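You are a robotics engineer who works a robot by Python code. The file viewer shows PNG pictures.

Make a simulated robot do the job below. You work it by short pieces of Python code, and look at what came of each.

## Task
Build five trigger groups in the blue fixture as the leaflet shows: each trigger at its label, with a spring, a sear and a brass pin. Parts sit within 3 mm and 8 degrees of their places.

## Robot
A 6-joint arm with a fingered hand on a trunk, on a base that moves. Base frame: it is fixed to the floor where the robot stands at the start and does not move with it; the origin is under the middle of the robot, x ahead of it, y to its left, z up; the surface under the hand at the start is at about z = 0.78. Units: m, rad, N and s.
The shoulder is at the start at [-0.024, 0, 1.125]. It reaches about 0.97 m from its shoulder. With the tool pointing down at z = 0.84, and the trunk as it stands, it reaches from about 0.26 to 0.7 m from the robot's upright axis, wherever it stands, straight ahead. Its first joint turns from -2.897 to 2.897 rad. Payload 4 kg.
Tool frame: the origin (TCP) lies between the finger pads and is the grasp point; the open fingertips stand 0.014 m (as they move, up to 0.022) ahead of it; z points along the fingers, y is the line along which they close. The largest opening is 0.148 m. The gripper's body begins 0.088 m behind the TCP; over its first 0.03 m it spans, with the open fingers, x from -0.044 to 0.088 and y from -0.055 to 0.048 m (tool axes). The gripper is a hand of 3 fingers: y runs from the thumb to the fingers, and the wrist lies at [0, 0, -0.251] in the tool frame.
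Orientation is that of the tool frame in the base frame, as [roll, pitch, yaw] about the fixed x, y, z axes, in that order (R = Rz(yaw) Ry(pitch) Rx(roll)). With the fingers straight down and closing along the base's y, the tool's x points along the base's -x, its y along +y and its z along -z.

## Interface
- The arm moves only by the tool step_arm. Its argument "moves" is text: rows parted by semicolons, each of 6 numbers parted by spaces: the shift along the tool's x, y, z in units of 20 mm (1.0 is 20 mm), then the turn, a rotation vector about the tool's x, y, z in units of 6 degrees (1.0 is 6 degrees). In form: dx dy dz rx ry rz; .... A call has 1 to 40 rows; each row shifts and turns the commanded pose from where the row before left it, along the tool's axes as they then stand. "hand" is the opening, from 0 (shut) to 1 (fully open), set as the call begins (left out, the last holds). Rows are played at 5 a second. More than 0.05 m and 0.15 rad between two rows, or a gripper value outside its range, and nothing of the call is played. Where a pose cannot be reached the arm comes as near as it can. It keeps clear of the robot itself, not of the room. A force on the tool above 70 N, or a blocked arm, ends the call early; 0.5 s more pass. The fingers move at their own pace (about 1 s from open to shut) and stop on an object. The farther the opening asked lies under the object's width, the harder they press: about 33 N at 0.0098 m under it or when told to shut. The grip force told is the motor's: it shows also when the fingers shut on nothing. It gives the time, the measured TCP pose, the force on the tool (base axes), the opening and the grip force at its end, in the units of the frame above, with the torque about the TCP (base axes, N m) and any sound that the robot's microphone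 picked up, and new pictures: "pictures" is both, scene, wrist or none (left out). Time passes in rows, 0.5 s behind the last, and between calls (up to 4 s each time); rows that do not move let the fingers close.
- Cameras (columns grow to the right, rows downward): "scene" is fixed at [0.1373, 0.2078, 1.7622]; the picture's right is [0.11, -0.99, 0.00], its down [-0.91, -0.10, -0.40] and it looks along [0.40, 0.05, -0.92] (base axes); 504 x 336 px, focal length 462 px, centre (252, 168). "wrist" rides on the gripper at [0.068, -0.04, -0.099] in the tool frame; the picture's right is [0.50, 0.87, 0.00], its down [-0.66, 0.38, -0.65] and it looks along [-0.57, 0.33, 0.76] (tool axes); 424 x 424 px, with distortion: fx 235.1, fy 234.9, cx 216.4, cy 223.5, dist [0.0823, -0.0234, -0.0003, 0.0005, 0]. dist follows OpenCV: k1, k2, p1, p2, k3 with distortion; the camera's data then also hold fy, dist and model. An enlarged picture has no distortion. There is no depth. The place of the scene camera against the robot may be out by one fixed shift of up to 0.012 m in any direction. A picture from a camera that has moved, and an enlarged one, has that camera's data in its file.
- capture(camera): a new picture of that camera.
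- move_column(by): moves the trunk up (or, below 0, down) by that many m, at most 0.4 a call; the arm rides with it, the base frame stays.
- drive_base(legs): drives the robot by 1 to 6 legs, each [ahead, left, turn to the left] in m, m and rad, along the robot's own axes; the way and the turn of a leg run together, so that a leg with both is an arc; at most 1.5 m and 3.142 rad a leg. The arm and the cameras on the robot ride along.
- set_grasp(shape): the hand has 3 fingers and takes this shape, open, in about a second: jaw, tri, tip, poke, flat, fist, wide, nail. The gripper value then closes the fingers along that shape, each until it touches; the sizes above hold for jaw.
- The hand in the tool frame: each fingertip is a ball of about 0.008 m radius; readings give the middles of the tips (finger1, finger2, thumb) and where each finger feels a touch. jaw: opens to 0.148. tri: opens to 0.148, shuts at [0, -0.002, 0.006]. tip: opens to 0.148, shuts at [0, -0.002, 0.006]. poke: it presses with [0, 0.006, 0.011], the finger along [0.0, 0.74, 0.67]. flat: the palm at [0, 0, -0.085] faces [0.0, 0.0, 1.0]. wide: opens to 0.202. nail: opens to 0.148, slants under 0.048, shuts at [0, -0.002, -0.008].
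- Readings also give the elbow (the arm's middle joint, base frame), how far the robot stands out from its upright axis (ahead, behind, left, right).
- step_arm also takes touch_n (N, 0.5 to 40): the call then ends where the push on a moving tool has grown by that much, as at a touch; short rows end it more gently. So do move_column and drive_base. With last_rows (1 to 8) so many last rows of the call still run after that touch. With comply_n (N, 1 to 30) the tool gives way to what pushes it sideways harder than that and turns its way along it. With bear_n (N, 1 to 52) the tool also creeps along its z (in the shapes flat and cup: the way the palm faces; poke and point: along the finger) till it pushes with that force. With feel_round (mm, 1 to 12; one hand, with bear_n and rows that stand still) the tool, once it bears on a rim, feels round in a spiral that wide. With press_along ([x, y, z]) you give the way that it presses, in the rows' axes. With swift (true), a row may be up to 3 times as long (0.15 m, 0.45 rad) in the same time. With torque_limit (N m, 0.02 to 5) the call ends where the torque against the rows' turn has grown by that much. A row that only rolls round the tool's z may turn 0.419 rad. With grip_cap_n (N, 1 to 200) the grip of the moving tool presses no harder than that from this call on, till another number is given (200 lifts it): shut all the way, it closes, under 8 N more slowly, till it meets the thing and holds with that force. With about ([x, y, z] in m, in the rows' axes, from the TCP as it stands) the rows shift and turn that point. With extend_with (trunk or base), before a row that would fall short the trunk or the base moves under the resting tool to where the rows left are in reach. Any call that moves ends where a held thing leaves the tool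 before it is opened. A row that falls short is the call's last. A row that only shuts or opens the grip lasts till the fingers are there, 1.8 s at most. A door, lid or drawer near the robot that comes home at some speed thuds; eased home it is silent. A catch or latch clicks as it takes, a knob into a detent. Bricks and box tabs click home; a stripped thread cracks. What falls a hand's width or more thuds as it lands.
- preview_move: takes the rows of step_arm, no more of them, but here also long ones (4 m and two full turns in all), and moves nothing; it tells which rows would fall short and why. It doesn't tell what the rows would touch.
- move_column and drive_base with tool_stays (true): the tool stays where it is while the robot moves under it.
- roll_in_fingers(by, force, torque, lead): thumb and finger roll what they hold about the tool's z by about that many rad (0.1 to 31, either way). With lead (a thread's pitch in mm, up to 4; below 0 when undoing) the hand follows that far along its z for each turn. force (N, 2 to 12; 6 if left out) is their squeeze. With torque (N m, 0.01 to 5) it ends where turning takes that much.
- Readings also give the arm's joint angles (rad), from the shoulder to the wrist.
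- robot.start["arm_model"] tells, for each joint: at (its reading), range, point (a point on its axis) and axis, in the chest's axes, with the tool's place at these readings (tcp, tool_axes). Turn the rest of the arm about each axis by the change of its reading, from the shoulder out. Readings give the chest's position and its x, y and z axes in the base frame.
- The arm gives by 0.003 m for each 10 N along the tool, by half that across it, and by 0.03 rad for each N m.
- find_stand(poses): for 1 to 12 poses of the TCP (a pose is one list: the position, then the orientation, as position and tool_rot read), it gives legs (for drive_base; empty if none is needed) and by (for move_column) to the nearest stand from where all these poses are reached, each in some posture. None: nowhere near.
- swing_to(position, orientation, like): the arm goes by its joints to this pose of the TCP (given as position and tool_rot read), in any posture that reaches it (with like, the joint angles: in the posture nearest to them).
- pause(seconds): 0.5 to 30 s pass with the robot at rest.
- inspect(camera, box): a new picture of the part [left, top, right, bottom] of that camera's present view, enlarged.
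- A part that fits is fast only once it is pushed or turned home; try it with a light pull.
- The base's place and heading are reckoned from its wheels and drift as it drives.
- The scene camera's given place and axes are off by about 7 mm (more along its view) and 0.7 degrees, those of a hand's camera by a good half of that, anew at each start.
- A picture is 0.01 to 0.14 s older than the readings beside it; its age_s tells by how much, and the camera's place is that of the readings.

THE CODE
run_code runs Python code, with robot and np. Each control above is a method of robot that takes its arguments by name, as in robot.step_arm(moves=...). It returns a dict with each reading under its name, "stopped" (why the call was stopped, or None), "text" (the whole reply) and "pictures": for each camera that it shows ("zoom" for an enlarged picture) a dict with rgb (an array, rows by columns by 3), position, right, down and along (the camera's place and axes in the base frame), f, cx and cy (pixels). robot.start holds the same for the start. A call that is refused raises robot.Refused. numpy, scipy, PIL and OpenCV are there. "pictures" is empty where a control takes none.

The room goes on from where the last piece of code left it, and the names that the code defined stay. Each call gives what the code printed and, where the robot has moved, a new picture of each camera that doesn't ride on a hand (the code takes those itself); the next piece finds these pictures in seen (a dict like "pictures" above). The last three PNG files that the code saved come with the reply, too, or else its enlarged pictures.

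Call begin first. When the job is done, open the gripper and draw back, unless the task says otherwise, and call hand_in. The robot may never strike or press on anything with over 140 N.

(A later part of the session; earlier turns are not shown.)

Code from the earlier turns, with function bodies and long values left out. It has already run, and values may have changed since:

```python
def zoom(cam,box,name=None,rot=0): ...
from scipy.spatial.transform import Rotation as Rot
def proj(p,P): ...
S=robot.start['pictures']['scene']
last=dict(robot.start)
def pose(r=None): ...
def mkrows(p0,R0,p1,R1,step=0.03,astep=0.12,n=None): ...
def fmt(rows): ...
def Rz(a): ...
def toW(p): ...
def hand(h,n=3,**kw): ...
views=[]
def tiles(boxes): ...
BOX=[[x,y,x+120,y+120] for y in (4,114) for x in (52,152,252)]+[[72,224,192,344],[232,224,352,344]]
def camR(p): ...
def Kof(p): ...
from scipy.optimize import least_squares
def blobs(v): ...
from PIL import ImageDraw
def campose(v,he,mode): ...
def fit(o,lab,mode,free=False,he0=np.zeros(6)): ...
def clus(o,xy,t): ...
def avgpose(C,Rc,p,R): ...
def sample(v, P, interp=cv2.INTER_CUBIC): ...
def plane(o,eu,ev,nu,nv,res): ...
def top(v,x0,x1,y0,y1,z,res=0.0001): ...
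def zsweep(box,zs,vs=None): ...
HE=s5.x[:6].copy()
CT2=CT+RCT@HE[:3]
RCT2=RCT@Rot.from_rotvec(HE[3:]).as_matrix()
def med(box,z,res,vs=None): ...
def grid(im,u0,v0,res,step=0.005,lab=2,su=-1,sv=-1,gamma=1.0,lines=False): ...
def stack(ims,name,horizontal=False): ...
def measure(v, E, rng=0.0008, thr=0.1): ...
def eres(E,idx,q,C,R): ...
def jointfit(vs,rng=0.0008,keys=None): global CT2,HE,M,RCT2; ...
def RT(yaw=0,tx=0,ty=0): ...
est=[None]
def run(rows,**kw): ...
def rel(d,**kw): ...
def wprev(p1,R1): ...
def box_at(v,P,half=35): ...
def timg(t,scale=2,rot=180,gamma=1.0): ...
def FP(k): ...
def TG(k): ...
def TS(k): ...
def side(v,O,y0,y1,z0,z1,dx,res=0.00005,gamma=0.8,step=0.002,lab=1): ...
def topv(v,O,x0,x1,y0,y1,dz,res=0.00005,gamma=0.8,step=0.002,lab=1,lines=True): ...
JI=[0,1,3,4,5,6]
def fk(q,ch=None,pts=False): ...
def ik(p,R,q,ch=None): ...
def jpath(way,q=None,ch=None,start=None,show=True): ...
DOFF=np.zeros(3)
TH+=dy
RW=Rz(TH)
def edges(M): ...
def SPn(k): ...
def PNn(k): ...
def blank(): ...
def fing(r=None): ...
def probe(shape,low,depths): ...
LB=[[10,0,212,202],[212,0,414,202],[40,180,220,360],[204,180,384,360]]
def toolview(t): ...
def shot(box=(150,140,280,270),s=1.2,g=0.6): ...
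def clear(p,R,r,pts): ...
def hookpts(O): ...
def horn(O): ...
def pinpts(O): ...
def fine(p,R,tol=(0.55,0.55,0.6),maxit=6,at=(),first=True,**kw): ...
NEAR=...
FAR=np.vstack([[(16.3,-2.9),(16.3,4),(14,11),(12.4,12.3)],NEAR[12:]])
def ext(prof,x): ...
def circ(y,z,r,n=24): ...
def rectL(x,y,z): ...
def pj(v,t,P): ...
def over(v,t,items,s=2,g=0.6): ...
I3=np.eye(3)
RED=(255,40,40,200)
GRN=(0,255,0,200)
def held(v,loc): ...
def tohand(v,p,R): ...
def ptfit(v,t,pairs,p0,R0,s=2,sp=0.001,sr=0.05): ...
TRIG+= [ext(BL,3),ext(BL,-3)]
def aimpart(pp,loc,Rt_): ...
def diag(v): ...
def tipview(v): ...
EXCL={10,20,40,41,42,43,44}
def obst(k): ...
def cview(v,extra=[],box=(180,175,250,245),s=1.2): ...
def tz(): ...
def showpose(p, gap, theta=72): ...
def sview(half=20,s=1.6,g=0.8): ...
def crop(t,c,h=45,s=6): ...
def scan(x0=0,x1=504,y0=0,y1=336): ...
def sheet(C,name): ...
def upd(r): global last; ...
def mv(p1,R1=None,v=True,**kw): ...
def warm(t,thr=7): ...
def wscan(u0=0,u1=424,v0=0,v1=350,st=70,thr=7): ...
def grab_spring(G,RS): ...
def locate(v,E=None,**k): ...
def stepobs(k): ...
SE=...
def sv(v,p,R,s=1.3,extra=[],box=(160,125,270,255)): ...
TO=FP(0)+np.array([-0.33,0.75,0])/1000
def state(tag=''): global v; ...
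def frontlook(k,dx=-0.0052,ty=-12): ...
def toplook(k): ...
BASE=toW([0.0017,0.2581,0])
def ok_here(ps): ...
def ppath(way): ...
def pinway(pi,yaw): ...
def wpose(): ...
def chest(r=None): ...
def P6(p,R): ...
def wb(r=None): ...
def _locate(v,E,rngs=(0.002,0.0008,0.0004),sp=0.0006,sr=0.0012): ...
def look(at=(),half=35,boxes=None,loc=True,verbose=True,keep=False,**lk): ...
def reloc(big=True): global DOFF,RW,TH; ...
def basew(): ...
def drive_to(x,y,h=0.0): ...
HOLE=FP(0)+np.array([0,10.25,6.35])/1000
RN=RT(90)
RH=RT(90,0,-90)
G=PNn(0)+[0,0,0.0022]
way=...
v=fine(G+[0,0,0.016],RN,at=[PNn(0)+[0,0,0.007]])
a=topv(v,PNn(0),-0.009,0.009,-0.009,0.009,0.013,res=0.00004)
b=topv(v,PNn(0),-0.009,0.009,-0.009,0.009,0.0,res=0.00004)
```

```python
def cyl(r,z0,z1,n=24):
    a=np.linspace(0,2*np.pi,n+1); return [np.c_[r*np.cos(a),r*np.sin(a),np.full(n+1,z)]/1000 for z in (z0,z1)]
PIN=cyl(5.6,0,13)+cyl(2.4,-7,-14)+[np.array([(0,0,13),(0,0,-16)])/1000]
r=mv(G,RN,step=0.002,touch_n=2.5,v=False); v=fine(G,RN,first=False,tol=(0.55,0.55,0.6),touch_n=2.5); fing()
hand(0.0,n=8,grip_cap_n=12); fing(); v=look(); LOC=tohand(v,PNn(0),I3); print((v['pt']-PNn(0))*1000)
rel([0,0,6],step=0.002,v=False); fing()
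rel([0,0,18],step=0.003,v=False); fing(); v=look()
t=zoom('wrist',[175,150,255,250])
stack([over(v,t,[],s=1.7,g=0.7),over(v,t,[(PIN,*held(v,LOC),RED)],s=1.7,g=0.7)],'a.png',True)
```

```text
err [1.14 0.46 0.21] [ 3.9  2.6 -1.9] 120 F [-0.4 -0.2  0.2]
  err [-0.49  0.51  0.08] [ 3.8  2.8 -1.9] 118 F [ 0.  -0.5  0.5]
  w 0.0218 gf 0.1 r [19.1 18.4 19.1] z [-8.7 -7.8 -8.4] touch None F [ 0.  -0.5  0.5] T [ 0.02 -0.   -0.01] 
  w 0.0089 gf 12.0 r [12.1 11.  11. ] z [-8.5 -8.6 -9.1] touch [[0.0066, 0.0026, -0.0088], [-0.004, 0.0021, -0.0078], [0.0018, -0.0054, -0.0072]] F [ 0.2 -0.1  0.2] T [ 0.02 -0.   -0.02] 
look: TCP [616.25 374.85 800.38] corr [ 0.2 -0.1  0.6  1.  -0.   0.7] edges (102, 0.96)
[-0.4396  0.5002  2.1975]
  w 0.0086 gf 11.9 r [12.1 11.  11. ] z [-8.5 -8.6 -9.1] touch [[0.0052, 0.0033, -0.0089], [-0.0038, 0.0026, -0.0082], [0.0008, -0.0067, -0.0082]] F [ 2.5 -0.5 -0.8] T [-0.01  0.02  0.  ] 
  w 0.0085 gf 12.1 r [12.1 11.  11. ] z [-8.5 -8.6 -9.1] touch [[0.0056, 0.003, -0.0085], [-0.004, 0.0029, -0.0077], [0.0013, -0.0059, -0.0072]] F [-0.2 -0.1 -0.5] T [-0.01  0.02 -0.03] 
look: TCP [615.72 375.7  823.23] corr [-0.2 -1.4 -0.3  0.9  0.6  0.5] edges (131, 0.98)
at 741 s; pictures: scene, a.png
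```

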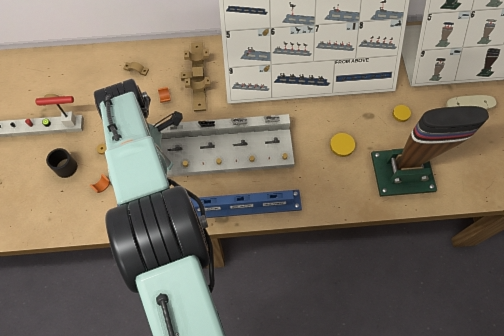

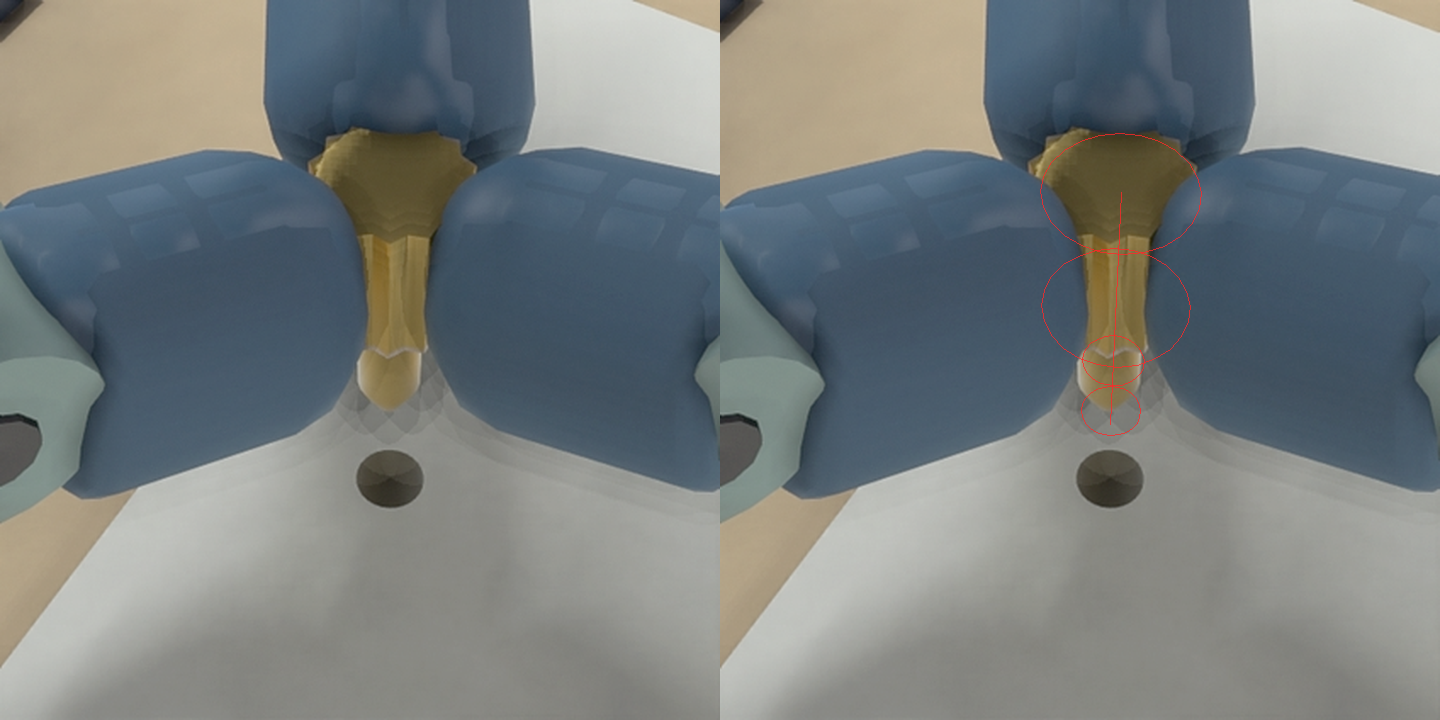

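```python
LOC=(np.array([0,0,0.0022]),np.diag([1.,-1,-1]))
mv(G+[0,0,0.09],RN,step=0.015,v=False)
mv(HOLE+[-0.06,0,0.09],RH,astep=0.05); fing(); print(last['joint angles'])
mv(HOLE+[-0.055,0,0.02],RH,step=0.01,touch_n=4); 
v=look(boxes=BOX,rngs=(0.004,0.002,0.0008,0.0004)); print((v['pt']-HOLE)*1000)
t=zoom('wrist',[150,110,280,250])
over(v,t,[(PIN,*held(v,LOC),RED),(TRIG[:6],TO,I3,GRN)],s=2,g=0.7).save('a.png')
```

```text
t 749.5 pW [457.3 402.8 921.2] F [0.3 0.8 0.2] gf 12.4 
  w 0.0086 gf 12.4 r [12.1 10.3 11. ] z [-8.5 -9.3 -9.1] touch [[0.0057, 0.0029, -0.0081], [-0.004, 0.0032, -0.0076], [0.0011, -0.006, -0.0082]] F [0.3 0.8 0.2] T [-0.    0.03  0.01] 
[-0.731, 0.988, 0.0, 2.264, -2.414, 1.787, 0.075]
t 752.8 pW [460.9 403.8 850.5] F [-0.5 -0.7 -0.6] gf 11.9 
look: TCP [461.49 402.79 849.35] corr [ 0.6 -0.9  0.2  0.2  1.1  0.6] edges (210, 1.0)
[-54.3976  -0.2124  18.869 ]
at 753 s; pictures: scene, a.png
```

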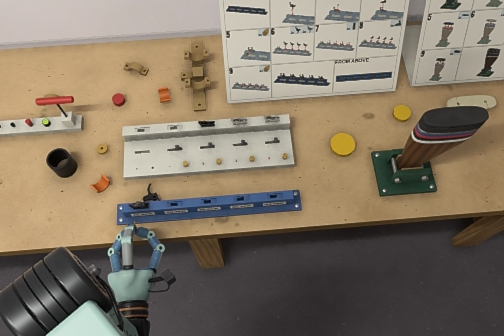

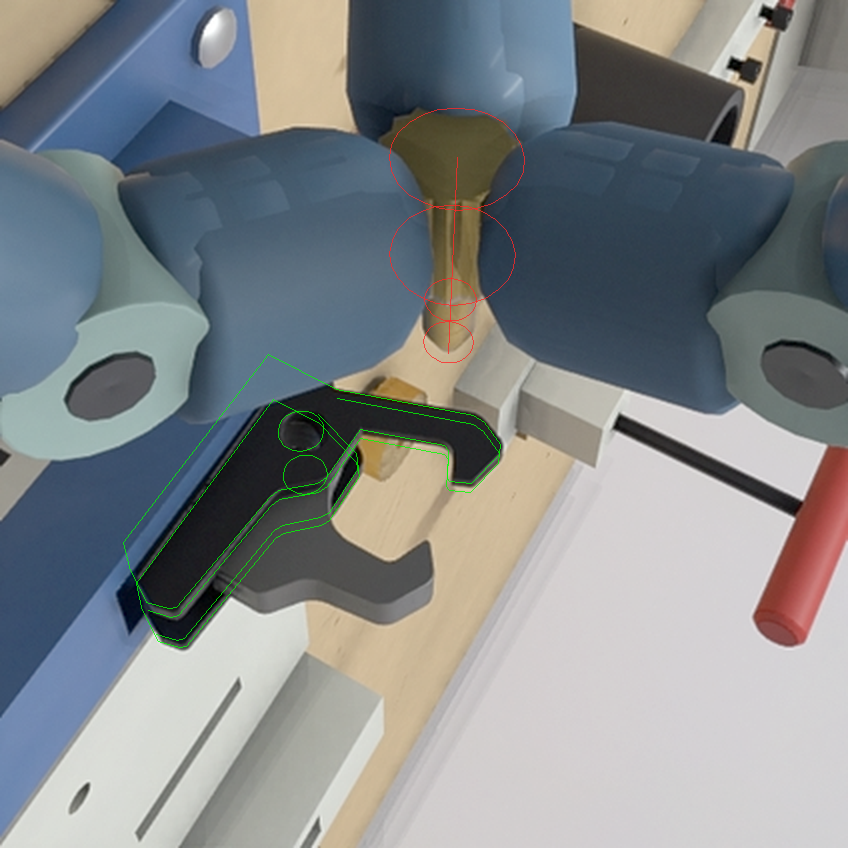

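```python
mv(HOLE+[-0.04,0,0.0],RH,step=0.004,touch_n=3,v=False)
v=fine(HOLE+[-0.0245,0,0],RH,tol=(1.0,0.55,0.55),touch_n=3); fing()
def pv(v,s=1.6):
    t=zoom('wrist',[178,160,250,232]); return over(v,t,[(PIN[-1:],*held(v,LOC),RED),([ext(circ(0,0,2.7),-5.2),np.array([(-0.03,0,0),(0.006,0,0)])],HOLE,I3,GRN)],s=s,g=0.55)
def scv(P,s=1.5,half=14):
    u,w=proj(S,RW@(P-DOFF)); return timg(zoom('scene',[u-half*1.5,w-half,u+half*1.5,w+half]),s,0,0.6)
stack([pv(v),scv(HOLE+[-0.008,0,0])],'a.png',True)
```

```text
err [-1.24 -1.19  0.84] [ 3.5 -0.5  2.6] 155 F [ 0.1  0.  -0.6]
  err [-0.53 -0.65  0.7 ] [ 3.3 -0.7  2.3] 150 F [ 0.3 -0.1 -0.3]
  err [ 1.35 -0.9   1.41] [ 3.1 -2.4  1.9] 26 F [0.2 0.2 0.1]
  err [ 0.11  0.43 -0.85] [ 3.2 -0.4  2.1] 144 F [ 0.2 -0.3 -0.1]
  err [-0.68  0.51 -1.17] [ 2.7 -4.   1.7] 77 F [-0.2  0.1  0.2]
  err [-1.21  0.5  -1.08] [-7.2 -0.6  0.7] 55 F [ 0.1  0.3 -0.6]
  w 0.0082 gf 11.8 r [12.1 11.1 11. ] z [-8.5 -8.1 -9.1] touch [[0.0058, 0.0028, -0.0063], [-0.0044, 0.0028, -0.008], [0.0014, -0.0061, -0.0079]] F [ 0.1  0.3 -0.6] T [0.02 0.01 0.  ]
at 762 s; pictures: scene, a.png
```

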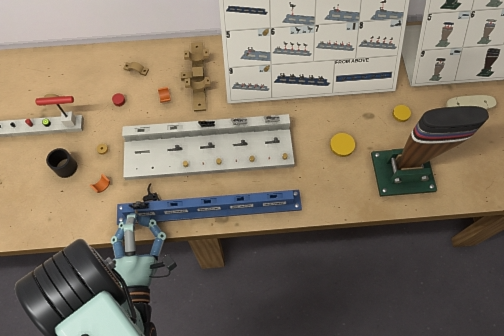

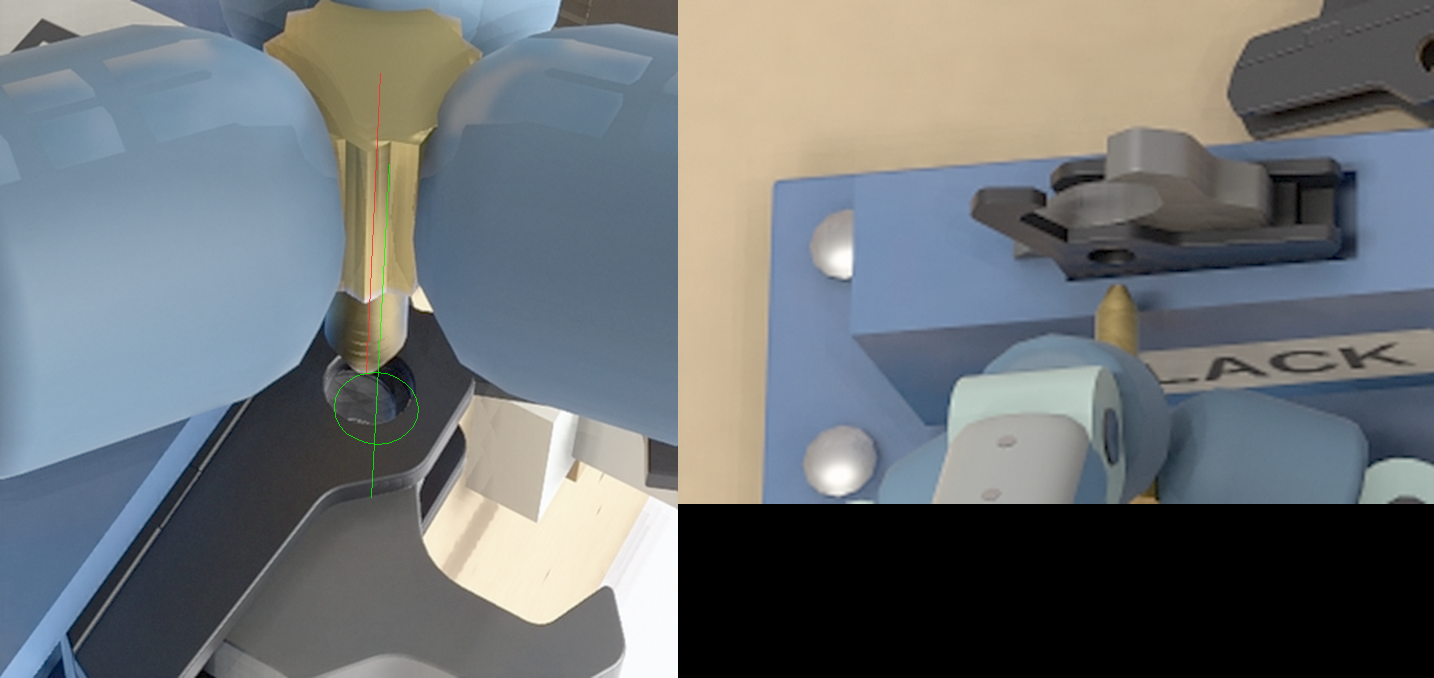

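```python
_measure=measure
def measure(v,E,rng=0.0008,thr=0.10):
    E2=E.copy(); d=E[:,:3]-v['Cw']; n=np.cross(E[:,3:6],d); n/=np.linalg.norm(n,axis=1)[:,None]
    s=np.sum(n*E[:,6:9],1); E2[:,6:9]=n*np.sign(s)[:,None]
    idx,q=_measure(v,E2,rng,thr); k=np.abs(s[idx])>0.12
    return idx[k],q[k]
v=look(boxes=BOX,rngs=(0.003,0.0015,0.0006,0.0004)); print((v['pt']-HOLE)*1000)
a=side(views[18],FP(0),-0.10,0.05,-0.05,0.004,-0.01001,res=0.000125,step=0.002,lab=5)
b=side(v,FP(0),-0.10,0.05,-0.05,0.004,-0.01001,res=0.000125,step=0.002,lab=5)
stack([a,b],'a.png')
```

```text
look: TCP [491.66 403.37 830.52] corr [ 1.  -1.3  1.1  1.2 -0.2  0.7] edges (275, 0.97)
[-24.2293   0.3592   0.0367]
at 762 s; pictures: scene, a.png
```

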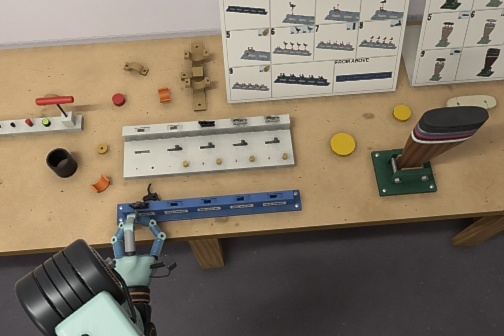

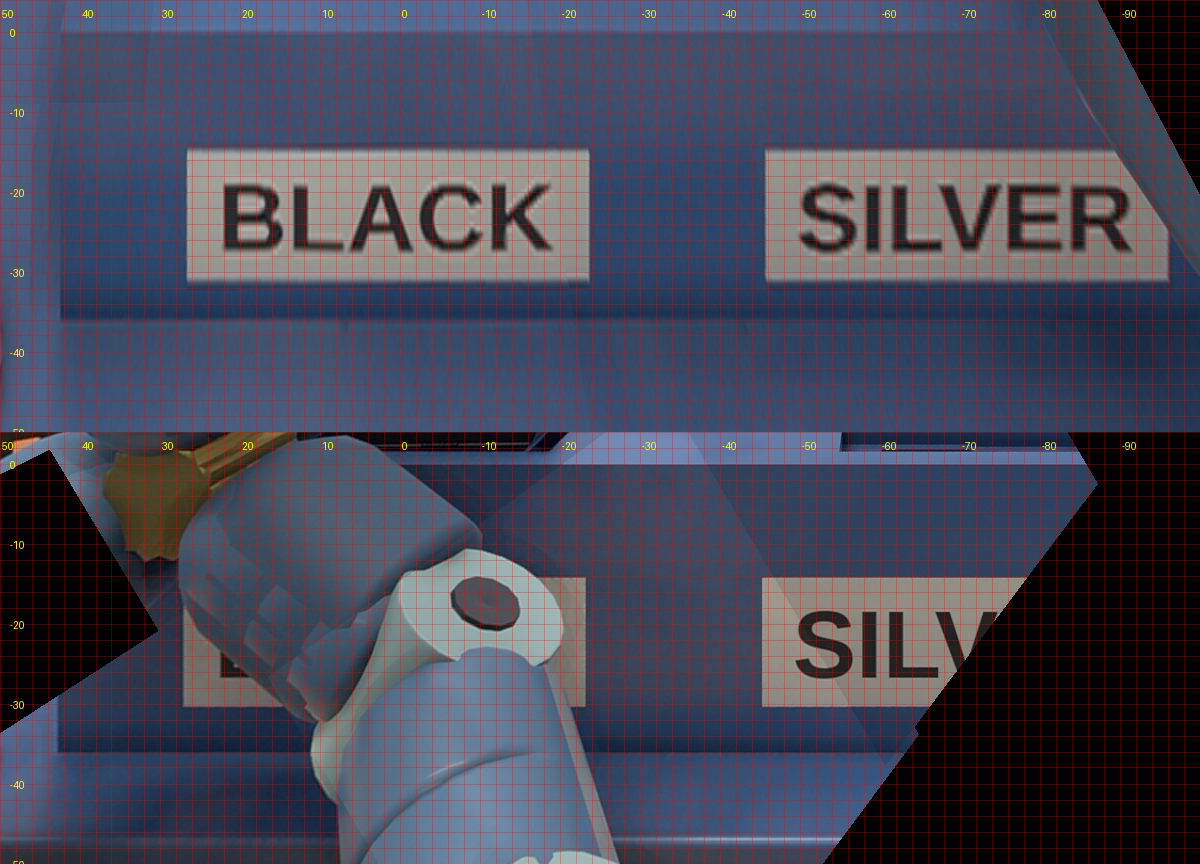

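```python
_locate.__defaults__=((0.003,0.0012,0.0005),0.0007,0.0015)
T0=HOLE.copy()
for i in range(5):
    e=(v['pt']-T0)*1000
    r=rel([3.5,-0.5*e[1],-0.5*e[2]],step=0.001,touch_n=4,v=False); e=state()
    if r['stopped']: break
stack([pv(v),scv(HOLE+[-0.008,0,0])],'a.png',True)
```

```text
off [-21.1    1.64   0.01] F [-0.   0.3 -0.2] gf 12.1 [[6.9, 2.7, -7.7], [-4.1, 3.1, -8.1], [1.2, -5.8, -8.4]]
 off [-17.17   0.47   0.8 ] F [-1.1  0.1  0.6] gf 11.9 [[4.6, 3.0, -3.7], [-5.1, 2.7, -1.9], [0.0, -6.3, -1.5]]
 off [-14.26   0.1    0.34] F [-1.4  0.2  1.8] gf 11.7 [[5.1, 3.6, -2.7], [-4.4, 2.9, -2.3], [0.3, -6.3, -0.9]]
 off [-11.73  -0.47   0.3 ] F [-4.3  0.7  3.2] gf 11.8 [[5.7, 3.1, -3.1], [-5.3, 3.6, -1.4], [0.7, -5.7, -0.4]]
 off [-8.14 -0.65  0.09] F [-5.7 -0.8  2.7] gf 11.6 [[5.1, 3.0, -2.7], [-4.6, 2.9, -2.4], [1.9, -5.9, -0.1]]
at 770 s; pictures: scene, a.png
```

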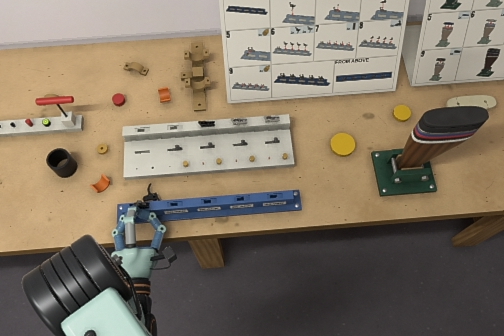

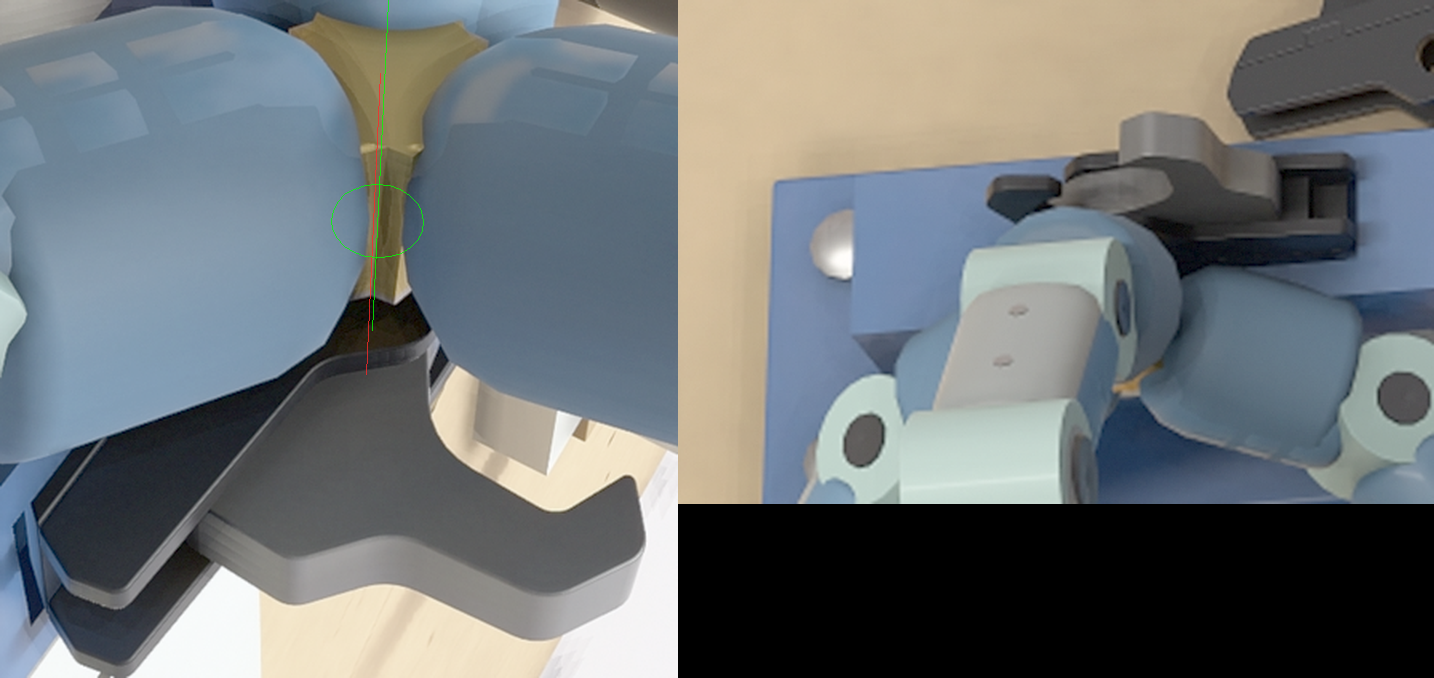

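```python
hand(0.14,n=5); fing()
rel([-25,0,0],step=0.003,v=False); v=look(); fing()
stack([pv(v),scv(HOLE+[-0.008,0,0])],'a.png',True)
```

```text
w 0.0217 gf 0.0 r [16.9 19.6 18.4] z [-7.8 -8.3 -8.1] touch [[0.017, 0.0096, -0.0008], [-0.0156, 0.0101, -0.0007], None] F [-1.2  0.1  0.3] T [0.03 0.   0.  ] 
look: TCP [485.08 404.3  829.87] corr [ 0.9 -0.6 -0.4 -0.3 -0.3  0.9] edges (271, 0.9)
  w 0.0216 gf 0.1 r [18.5 18.4 18.4] z [-7.8 -7.9 -8.1] touch None F [0.1 0.1 0.2] T [ 0.   -0.04  0.01]
at 775 s; pictures: scene, a.png
```

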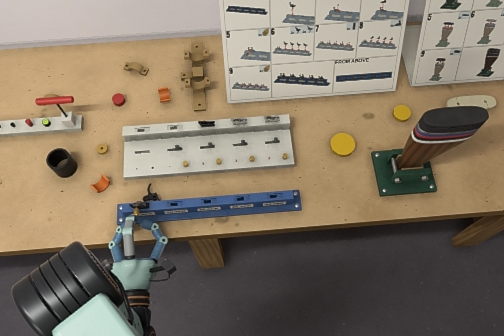

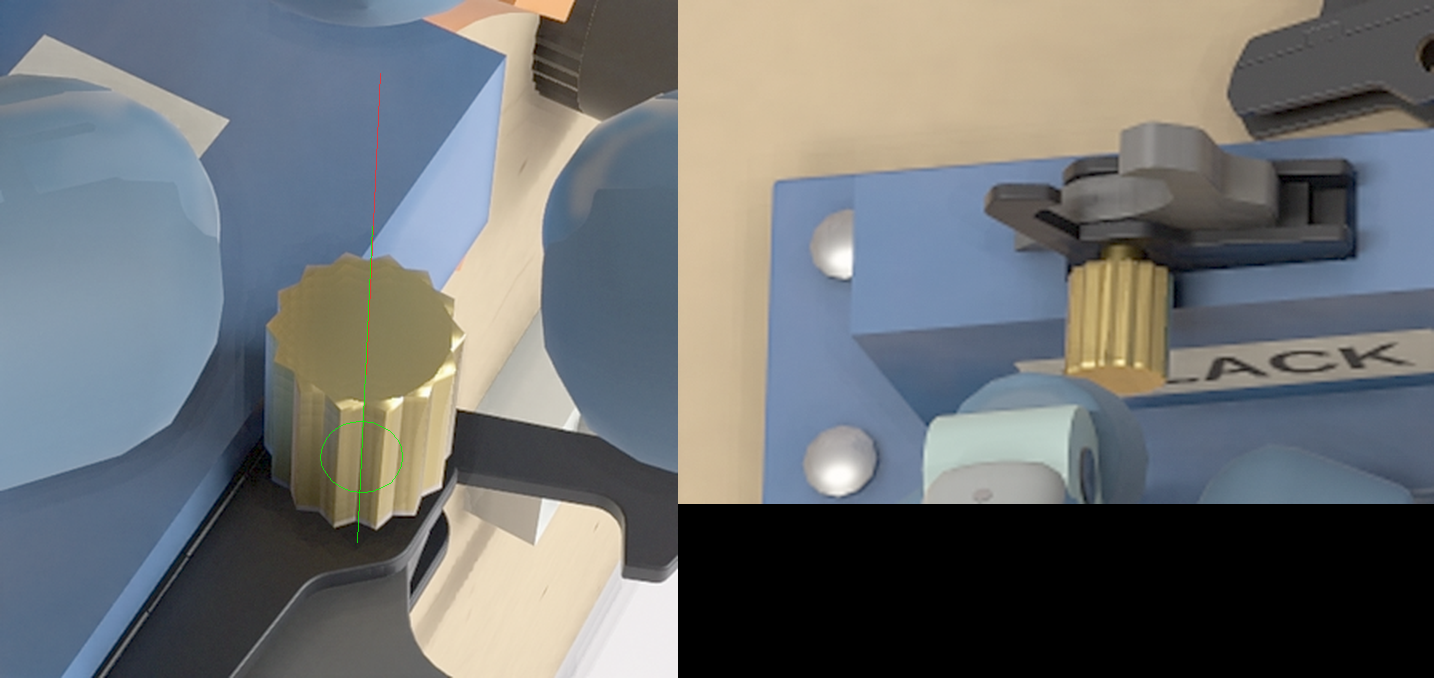

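```python
hand(0.02,n=6,grip_cap_n=8)
T0=HOLE+[0,-0.0012,-0.0085]
v=fine(T0+[-0.026,0,0],RH,tol=(1,0.8,0.8),maxit=3)
for i in range(8):
    e=(v['pt']-T0)*1000
    r=rel([1.6,-0.4*e[1],-0.4*e[2]],step=0.0008,touch_n=5,v=False); e=state()
    if toW(last['mean force'])[0]<-6: break
scv(HOLE+[-0.008,0,0]).save('a.png')
```

```text
err [-1.32 -0.59 -0.53] [ 3.3 -0.5  2.2] 246 F [0.  0.2 0.3]
  err [ 0.34 -0.69 -0.69] [ 3.3 -1.4  2.6] 245 F [-0.2 -0.  -0.2]
 off [-24.01  -0.25   0.14] F [ 0.1  0.2 -0. ] gf 0.0 [None, None, None]
 off [-22.71  -0.33   1.15] F [ 0.  -0.3  0.2] gf 0.0 [None, None, None]
 off [-20.97  -0.45   0.16] F [0.1 0.  0.2] gf 0.0 [None, None, None]
 off [-19.97  -0.68   0.22] F [-1.4 -0.4  0.6] gf 0.1 [None, None, [-0.3, -9.1, -1.6]]
 off [-19.96  -0.32   0.8 ] F [-3.4 -0.9  1.2] gf 0.0 [None, None, [0.7, -8.7, -1.0]]
 off [-19.49  -0.05   0.08] F [-6.1 -1.5  1.5] gf 0.1 [None, None, [0.6, -8.1, -1.0]]
at 787 s; pictures: scene, a.png
```

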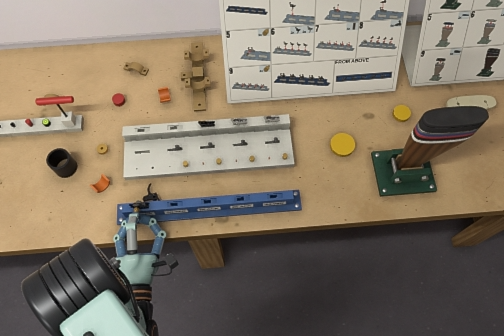

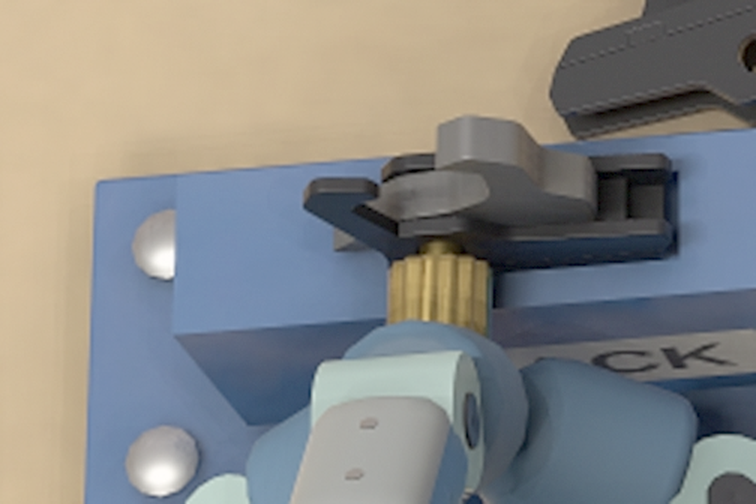

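```python
for i in range(5):
    e=(v['pt']-T0)*1000
    r=rel([1.2,-0.3*e[1],-0.3*e[2]],step=0.0006,touch_n=6,v=False); e=state()
    if toW(last['mean force'])[0]<-12: break
scv(HOLE+[-0.008,0,0]).save('a.png')
```

```text
** 788.5 heard: snap
 off [-17.24  -0.28  -0.66] F [-6.8 -0.9  1.3] gf 0.0 [None, None, [1.5, -8.3, 0.0]]
 off [-17.    -0.09  -0.03] F [-6.9 -1.6  1.1] gf 0.0 [None, None, [0.6, -8.0, -1.9]]
 off [-16.21  -0.12   0.56] F [-9.4 -0.9  1.6] gf 0.0 [None, None, [0.6, -7.3, -1.8]]
 off [-15.57  -0.31   0.92] F [-11.6  -0.4   1.8] gf 0.0 [None, None, [-0.5, -7.5, -1.8]]
 off [-15.54  -0.37   0.83] F [-14.6  -0.2   2.7] gf 0.1 [None, None, [-0.7, -7.6, -1.9]]
at 796 s; pictures: scene, a.png
```

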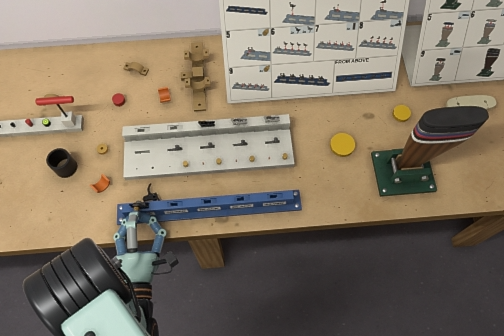

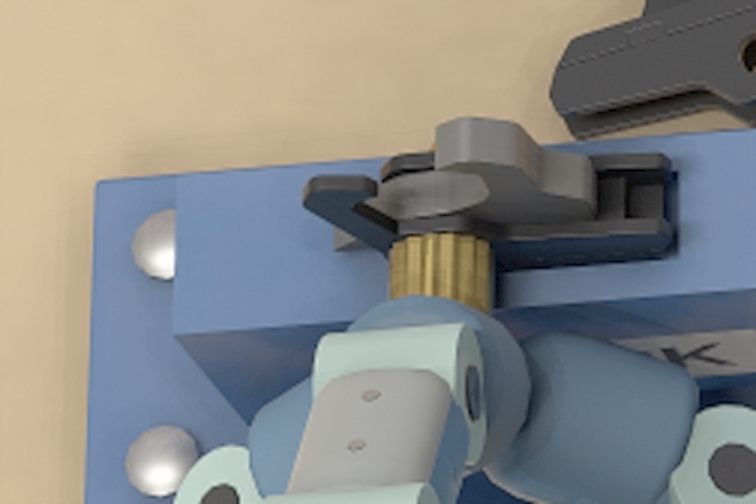

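```python
rel([-35,0,0],step=0.004,v=False)
mv(HOLE+[-0.06,0,0.09],RH,step=0.015,v=False)
mv(PNn(0)+[0,0,0.092],RN,astep=0.05,v=False); print(last['joint angles']); hand(0.5)
mv(FP(0)+[0.03,0,0.07],RT(0),v=False)
EXCL-={40,41}
v,a=frontlook(0,-0.0031)
dr=ImageDraw.Draw(a); dr.line([((30-y-7.8)/0.05,(36-z-9.35)/0.05) for y,z in SE],fill=(0,255,0))
mv(FP(0)+[0.0,0,0.06],RT(-90),v=False)
p1=FP(0)+[0,0.024,0]-RT(-150)@CT2; p1[2]=0.875
mv(p1,RT(-150),v=False); v=look(at=[FP(0)+[-0.004,0.003,0.01]],verbose=False,half=45)
b=topv(v,FP(0),-0.021,0.012,-0.022,0.028,0.0064,res=0.00005,gamma=0.45)
stack([a.resize((700,546)),b.resize((700,462))],'a.png',True)
```

```text
[-0.311, 0.937, 0.0, 1.012, -0.047, 1.066, -2.822]
at 820 s; pictures: scene, a.png
```

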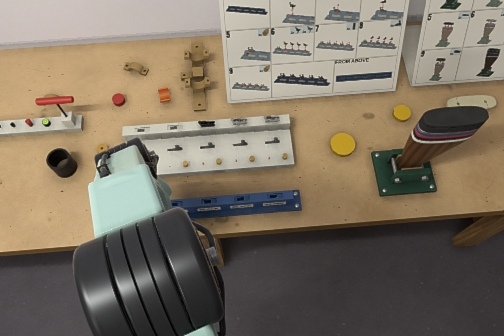

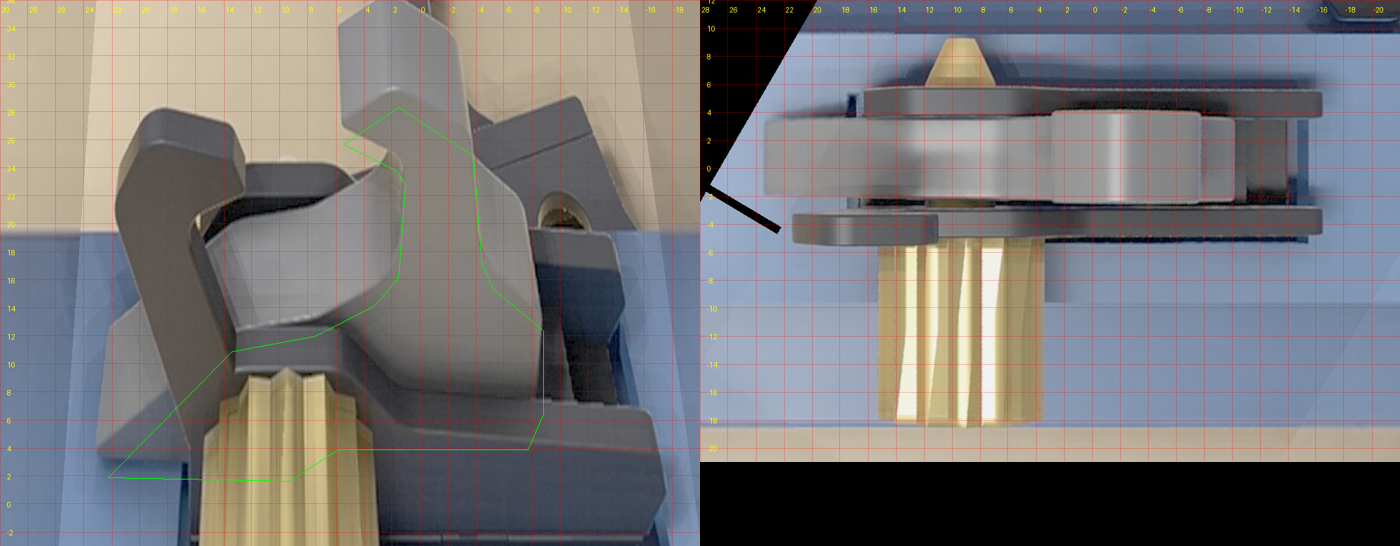

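```python
NEAR[0,1]=NEAR[-1,1]=NEAR[-2,1]=-3.06; FAR[0,1]=FAR[-1,1]=FAR[-2,1]=-3.06
BL=np.array([(-4.1,-3.06),(-2.4,-7.4),(-2.1,-16.5),(-0.3,-21.5),(3.6,-27.5),(8.9,-30.4),(9.6,-29.8),(3.9,-22.5),(2.1,-15.5),(2.5,-11.4),(4.3,-6.3),(7.1,-3.06)])
TRIG=[ext(NEAR,-5.2),ext(NEAR[1:-3],-3.1),ext(FAR,5.2),ext(FAR[1:-3],3.1),ext(circ(9.3,6.4,2.7),-5.2),ext(circ(9.3,6.4,2.7),5.2),np.array([(-5.2,16.3,-3.06),(5.2,16.3,-3.06)])/1000,ext(BL,3.15),ext(BL,-3.15)]
def lying(x,y,ang):
    yt=np.array([np.cos(np.radians(ang)),np.sin(np.radians(ang)),0]); xt=np.array([0,0,-1.]); return np.array([x,y,0.7852]),np.c_[xt,yt,np.cross(xt,yt)]
mv([0.53,0.33,0.90],RT(-150),v=False)
v=look(at=[[0.555,0.383,0.788]],half=40,boxes=BOX)
LP=lying(0.5528,0.3808,-76.6)
over(v,v['tiles'][-1],[([TRIG[0],TRIG[4],TRIG[8]],*LP,RED)],s=2,g=0.7).save('a.png')
```

```text
look: TCP [529.07 327.71 900.2 ] corr [ 0.1 -0.2 -0.2 -0.8 -0.9  1.3] edges (563, 0.92)
at 822 s; pictures: scene, a.png
```

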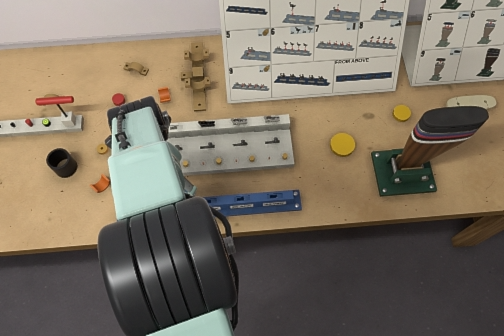

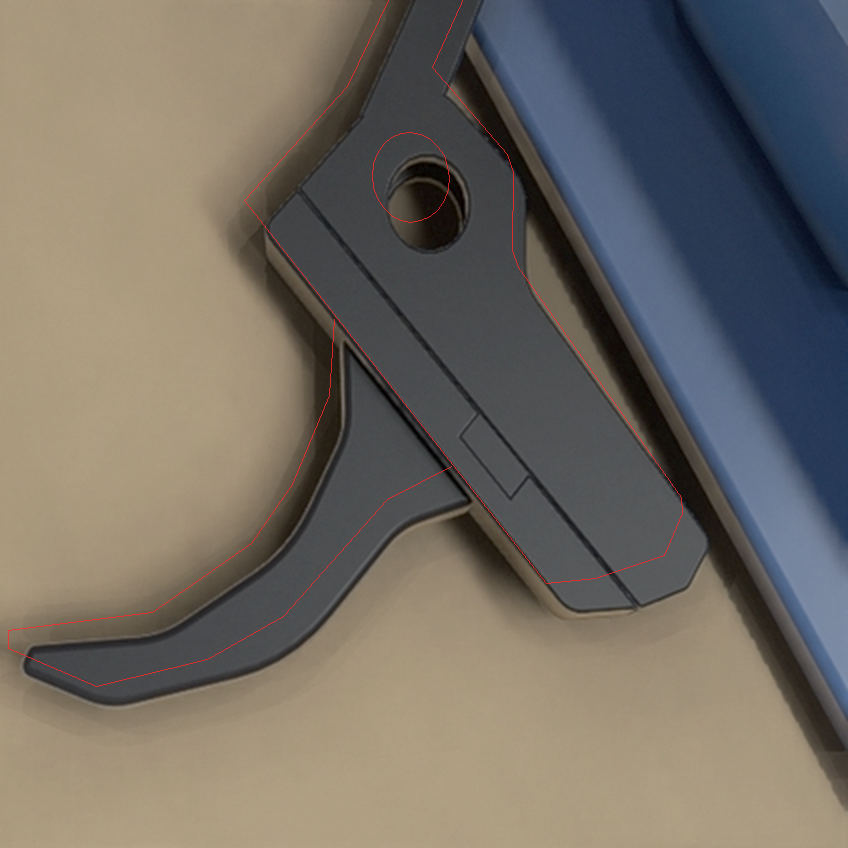

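```python
def polyE(lines,ds=0.0008):
    E=[]
    for L in lines:
        for a,b in zip(L[:-1],L[1:]):
            n=max(1,int(np.linalg.norm(b-a)/ds)); t=(b-a)/np.linalg.norm(b-a)
            for s in (np.arange(n)+0.5)/n: E.append(np.r_[a+s*(b-a),t])
    return np.array(E)
def objE(E0,p,R,C):
    P=E0[:,:3]@R.T+p; t=E0[:,3:]@R.T; n=np.cross(t,P-C); n/=np.linalg.norm(n,axis=1)[:,None]
    return np.c_[P,t,n,np.zeros((len(P),2))]
def objfit(vs,lines,p,R,sp=(0.003,0.003,0.003),sr=(0.1,0.1,0.1),rngs=(0.0025,0.0012,0.0006,0.0003),thr=0.06,verbose=True):
    vs=vs if isinstance(vs,list) else [vs]; E0=polyE(lines); x=np.zeros(6)
    PR=lambda x:(p+x[:3],Rot.from_rotvec(x[3:]).as_matrix()@R)
    for rng in rngs:
        ms=[_measure(v,objE(E0,*PR(x),v['Cw']),rng,thr) for v in vs]
        for sc in (rng*3000,max(0.7,rng*800)):
            def f(x):
                e=np.concatenate([eres(objE(E0,*PR(x),v['Cw']),*m,v['Cw'],v['Rw']) for v,m in zip(vs,ms)])/sc
                return np.r_[np.sign(e)*np.sqrt(np.log1p(e*e))*0.6,x[:3]/np.array(sp),x[3:]/np.array(sr)]
            x=least_squares(f,x,x_scale=[1e-3]*3+[0.03]*3).x
    e=np.concatenate([eres(objE(E0,*PR(x),v['Cw']),*m,v['Cw'],v['Rw']) for v,m in zip(vs,ms)])
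    if verbose: print('fit shift',np.round(x[:3]*1000,2),'turn',np.round(np.degrees(x[3:]),1),'n',len(e),'/',len(E0)*len(vs),'inl',round(float(np.mean(np.abs(e)<0.8)),2))
    return PR(x)
def fitlying(v,LP): return objfit(v,[TRIG[0],TRIG[4],TRIG[8]],*LP,sp=(0.004,0.004,1e-5),sr=(1e-4,1e-4,0.15))
LP=fitlying(v,lying(0.5531,0.3830,-76.6)); print(LP[0],np.degrees(np.arctan2(LP[1][1,1],LP[1][0,1])))
def inobj(v,p,R,dx,res=0.00006):
    im,m=sample(v,plane(p+R@np.array([dx,0.024,0.031]),-R[:,1],-R[:,2],int(0.044/res),int(0.064/res),res)); I=grid(im,0.024,0.031,res,step=0.002,lab=1,gamma=0.6,lines=True); dr=ImageDraw.Draw(I)
    for L in (NEAR,BL): dr.line([((24-y)/res/1000,(31-z)/res/1000) for y,z in L],fill=(0,255,0))
    return I
stack([inobj(v,*LP,-0.0052),inobj(v,*LP,-0.00315)],'a.png',True)
```

```text
fit shift [-0.36 -0.34 -0.  ] turn [ 0.  -0.   0.3] n 161 / 247 inl 0.86
[0.5527 0.3827 0.7852] -76.33308426357144
at 822 s; pictures: a.png
```

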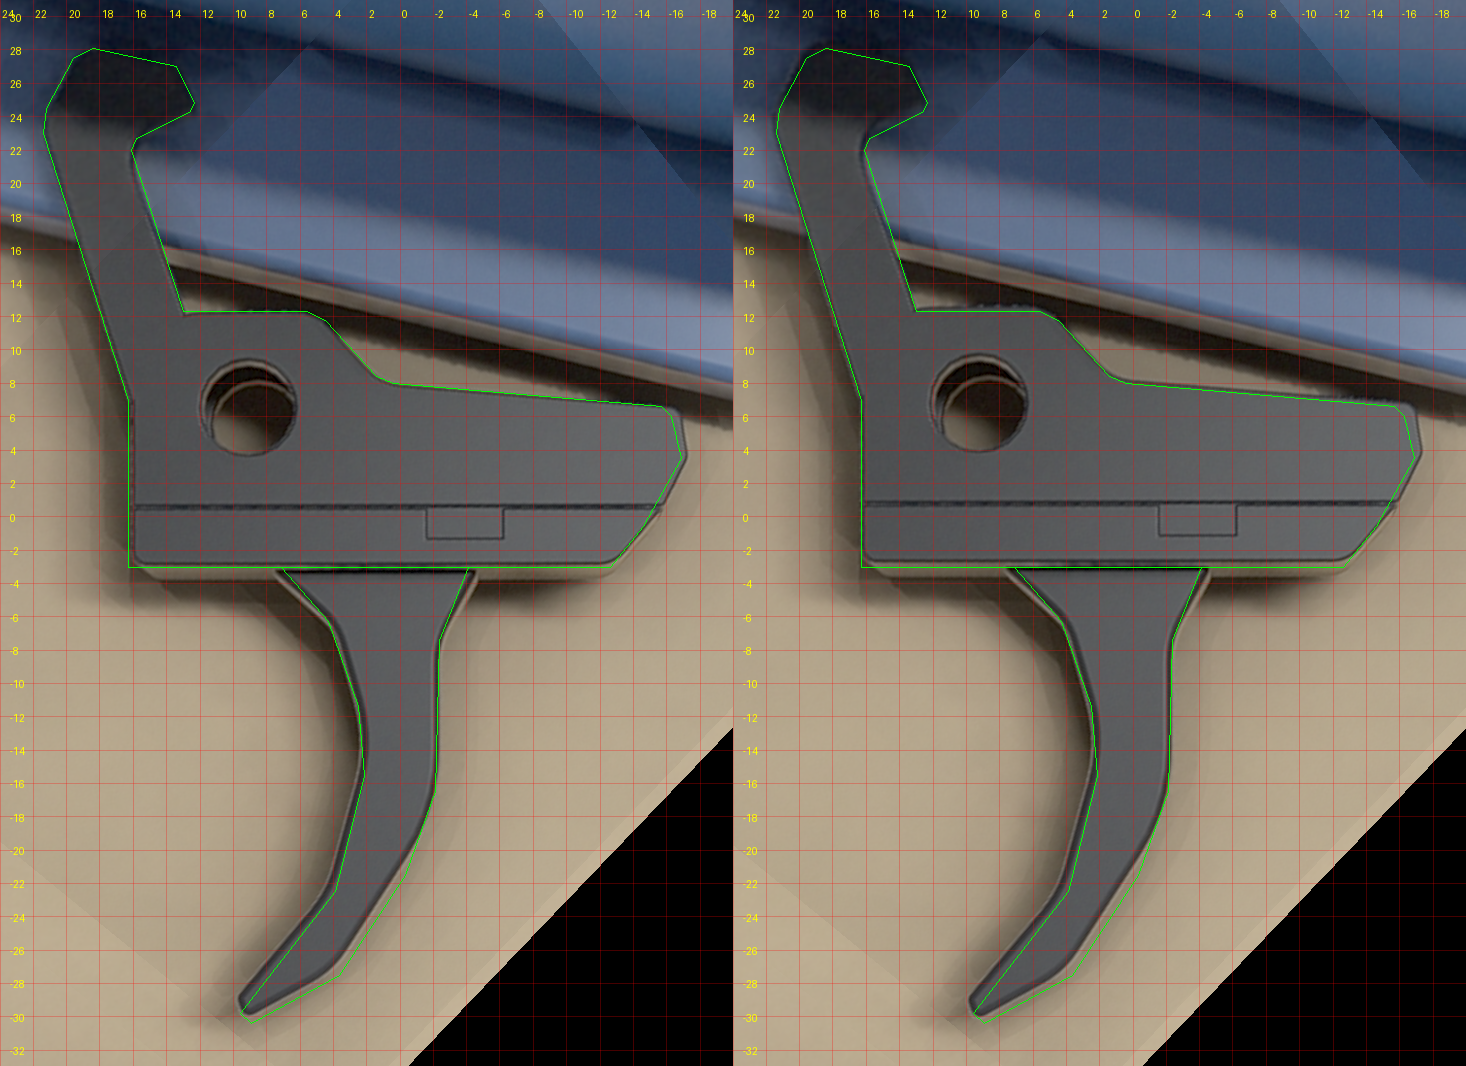

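```python
BL=np.array([(-4.3,-3.06),(-2.3,-7.4),(-2.1,-16.3),(-0.9,-19.8),(3.9,-26.8),(8.9,-29.9),(9.6,-29.9),(10.0,-29),(4.3,-22),(2.2,-14.5),(2.3,-11.5),(4.2,-6.3),(7.5,-3.06)])
TRIG[7]=ext(BL,3.15);TRIG[8]=ext(BL,-3.15)
RDg=RT(-30,0,12); print(RDg[:,2])
mv([0.565,0.383,0.90],RT(-90),v=False); upd(robot.set_grasp(shape='tip')); hand(0.0,n=6,grip_cap_n=3)
tipP=LP[0]+LP[1]@np.array([-0.0052,0.0,-0.002]); T1=tipP-RDg[:,2]*0.0145; print(tipP,T1)
mv(T1+[0,0,0.08],RDg,v=False)
r=mv(T1+[0,0,0.02],RDg,step=0.005,touch_n=2.5,v=False); assert not r['stopped']
v=fine(T1+[0,0,0.006],RDg,tol=(0.8,0.8,1),touch_n=2.5)
r=rel([0,0,-9],step=0.001,touch_n=3); v=look(); print((v['pt']-T1)*1000); fing()
shot((130,110,300,280),s=1.5).save('a.png')
```

```text
[-0.2079  0.     -0.9781]
[0.5547 0.3831 0.7904] [0.5577 0.3831 0.8046]
  err [0.09 0.53 0.61] [-3.   3.  -0.4] 204 F [ 0.4  0.2 -0.1]
t 839.7 pW [557.7 385.5 806.9] F [0.7 0.2 0.7] gf 3.2 stopped in row 8: the force on the tool changed by as much a
look: TCP [557.09 385.11 806.44] corr [ 0.7  0.4  0.1  0.7  0.5 -1. ] edges (194, 0.95)
[-0.6055  1.9761  1.8607]
  w 0.0 gf 3.0 r [6.8 6.9 8.2] z [7.3 7.6 7.2] touch None F [ 0.3 -0.1  0.6] T [ 0.05 -0.02 -0.01]
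at 840 s; pictures: scene, a.png
```

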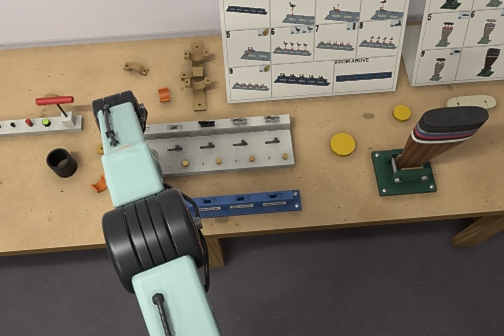

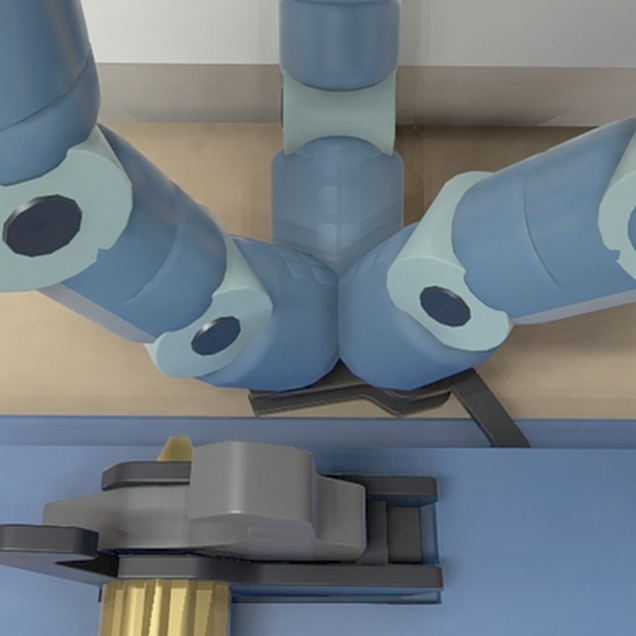

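```python
def drag(d,n=3.0,step=0.004):
    R=wpose()[1]; pa=[float(x) for x in R.T@np.array([0,0,-1.])]
    r=rel(d,step=step,bear_n=n,press_along=pa,v=False); fing(); return r
upd(robot.step_arm(moves=fmt([np.zeros(6)]*5),bear_n=3.0,press_along=[float(x) for x in wpose()[1].T@np.array([0,0,-1.])])); fing(); v=look(); D0=v['pt'].copy()
drag([8,0,0],step=0.002); v=look(); a=shot((130,110,300,280),s=1.3)
drag([0,-50,0]); v=look(); b=shot((130,110,300,280),s=1.3)
stack([a,b],'a.png',True)
```

```text
w 0.0 gf 3.0 r [6.8 6.9 8.2] z [7.3 7.6 7.2] touch None F [-0.1  0.2  2.4] T [0.05 0.04 0.  ] 
look: TCP [557.43 385.34 806.17] corr [ 0.7  0.5  0.2  0.3  0.8 -0.9] edges (193, 0.92)
  w 0.0 gf 3.0 r [6.8 6.9 8.2] z [7.3 7.6 7.2] touch None F [-0.5  0.   2.2] T [ 0.02  0.01 -0.01] 
look: TCP [565.56 384.81 804.95] corr [ 0.2  0.4  0.4 -0.1 -0.3  0.6] edges (204, 0.96)
  w 0.0 gf 2.6 r [6.7 7.1 7.3] z [6.8 6.7 6.1] touch None F [3.6 1.6 2.7] T [ 0.04  0.   -0.06] 
look: TCP [566.54 335.52 800.5 ] corr [ 0.7  0.1 -0.8 -0.2 -1.1  0.1] edges (237, 0.97)
at 847 s; pictures: scene, a.png
```

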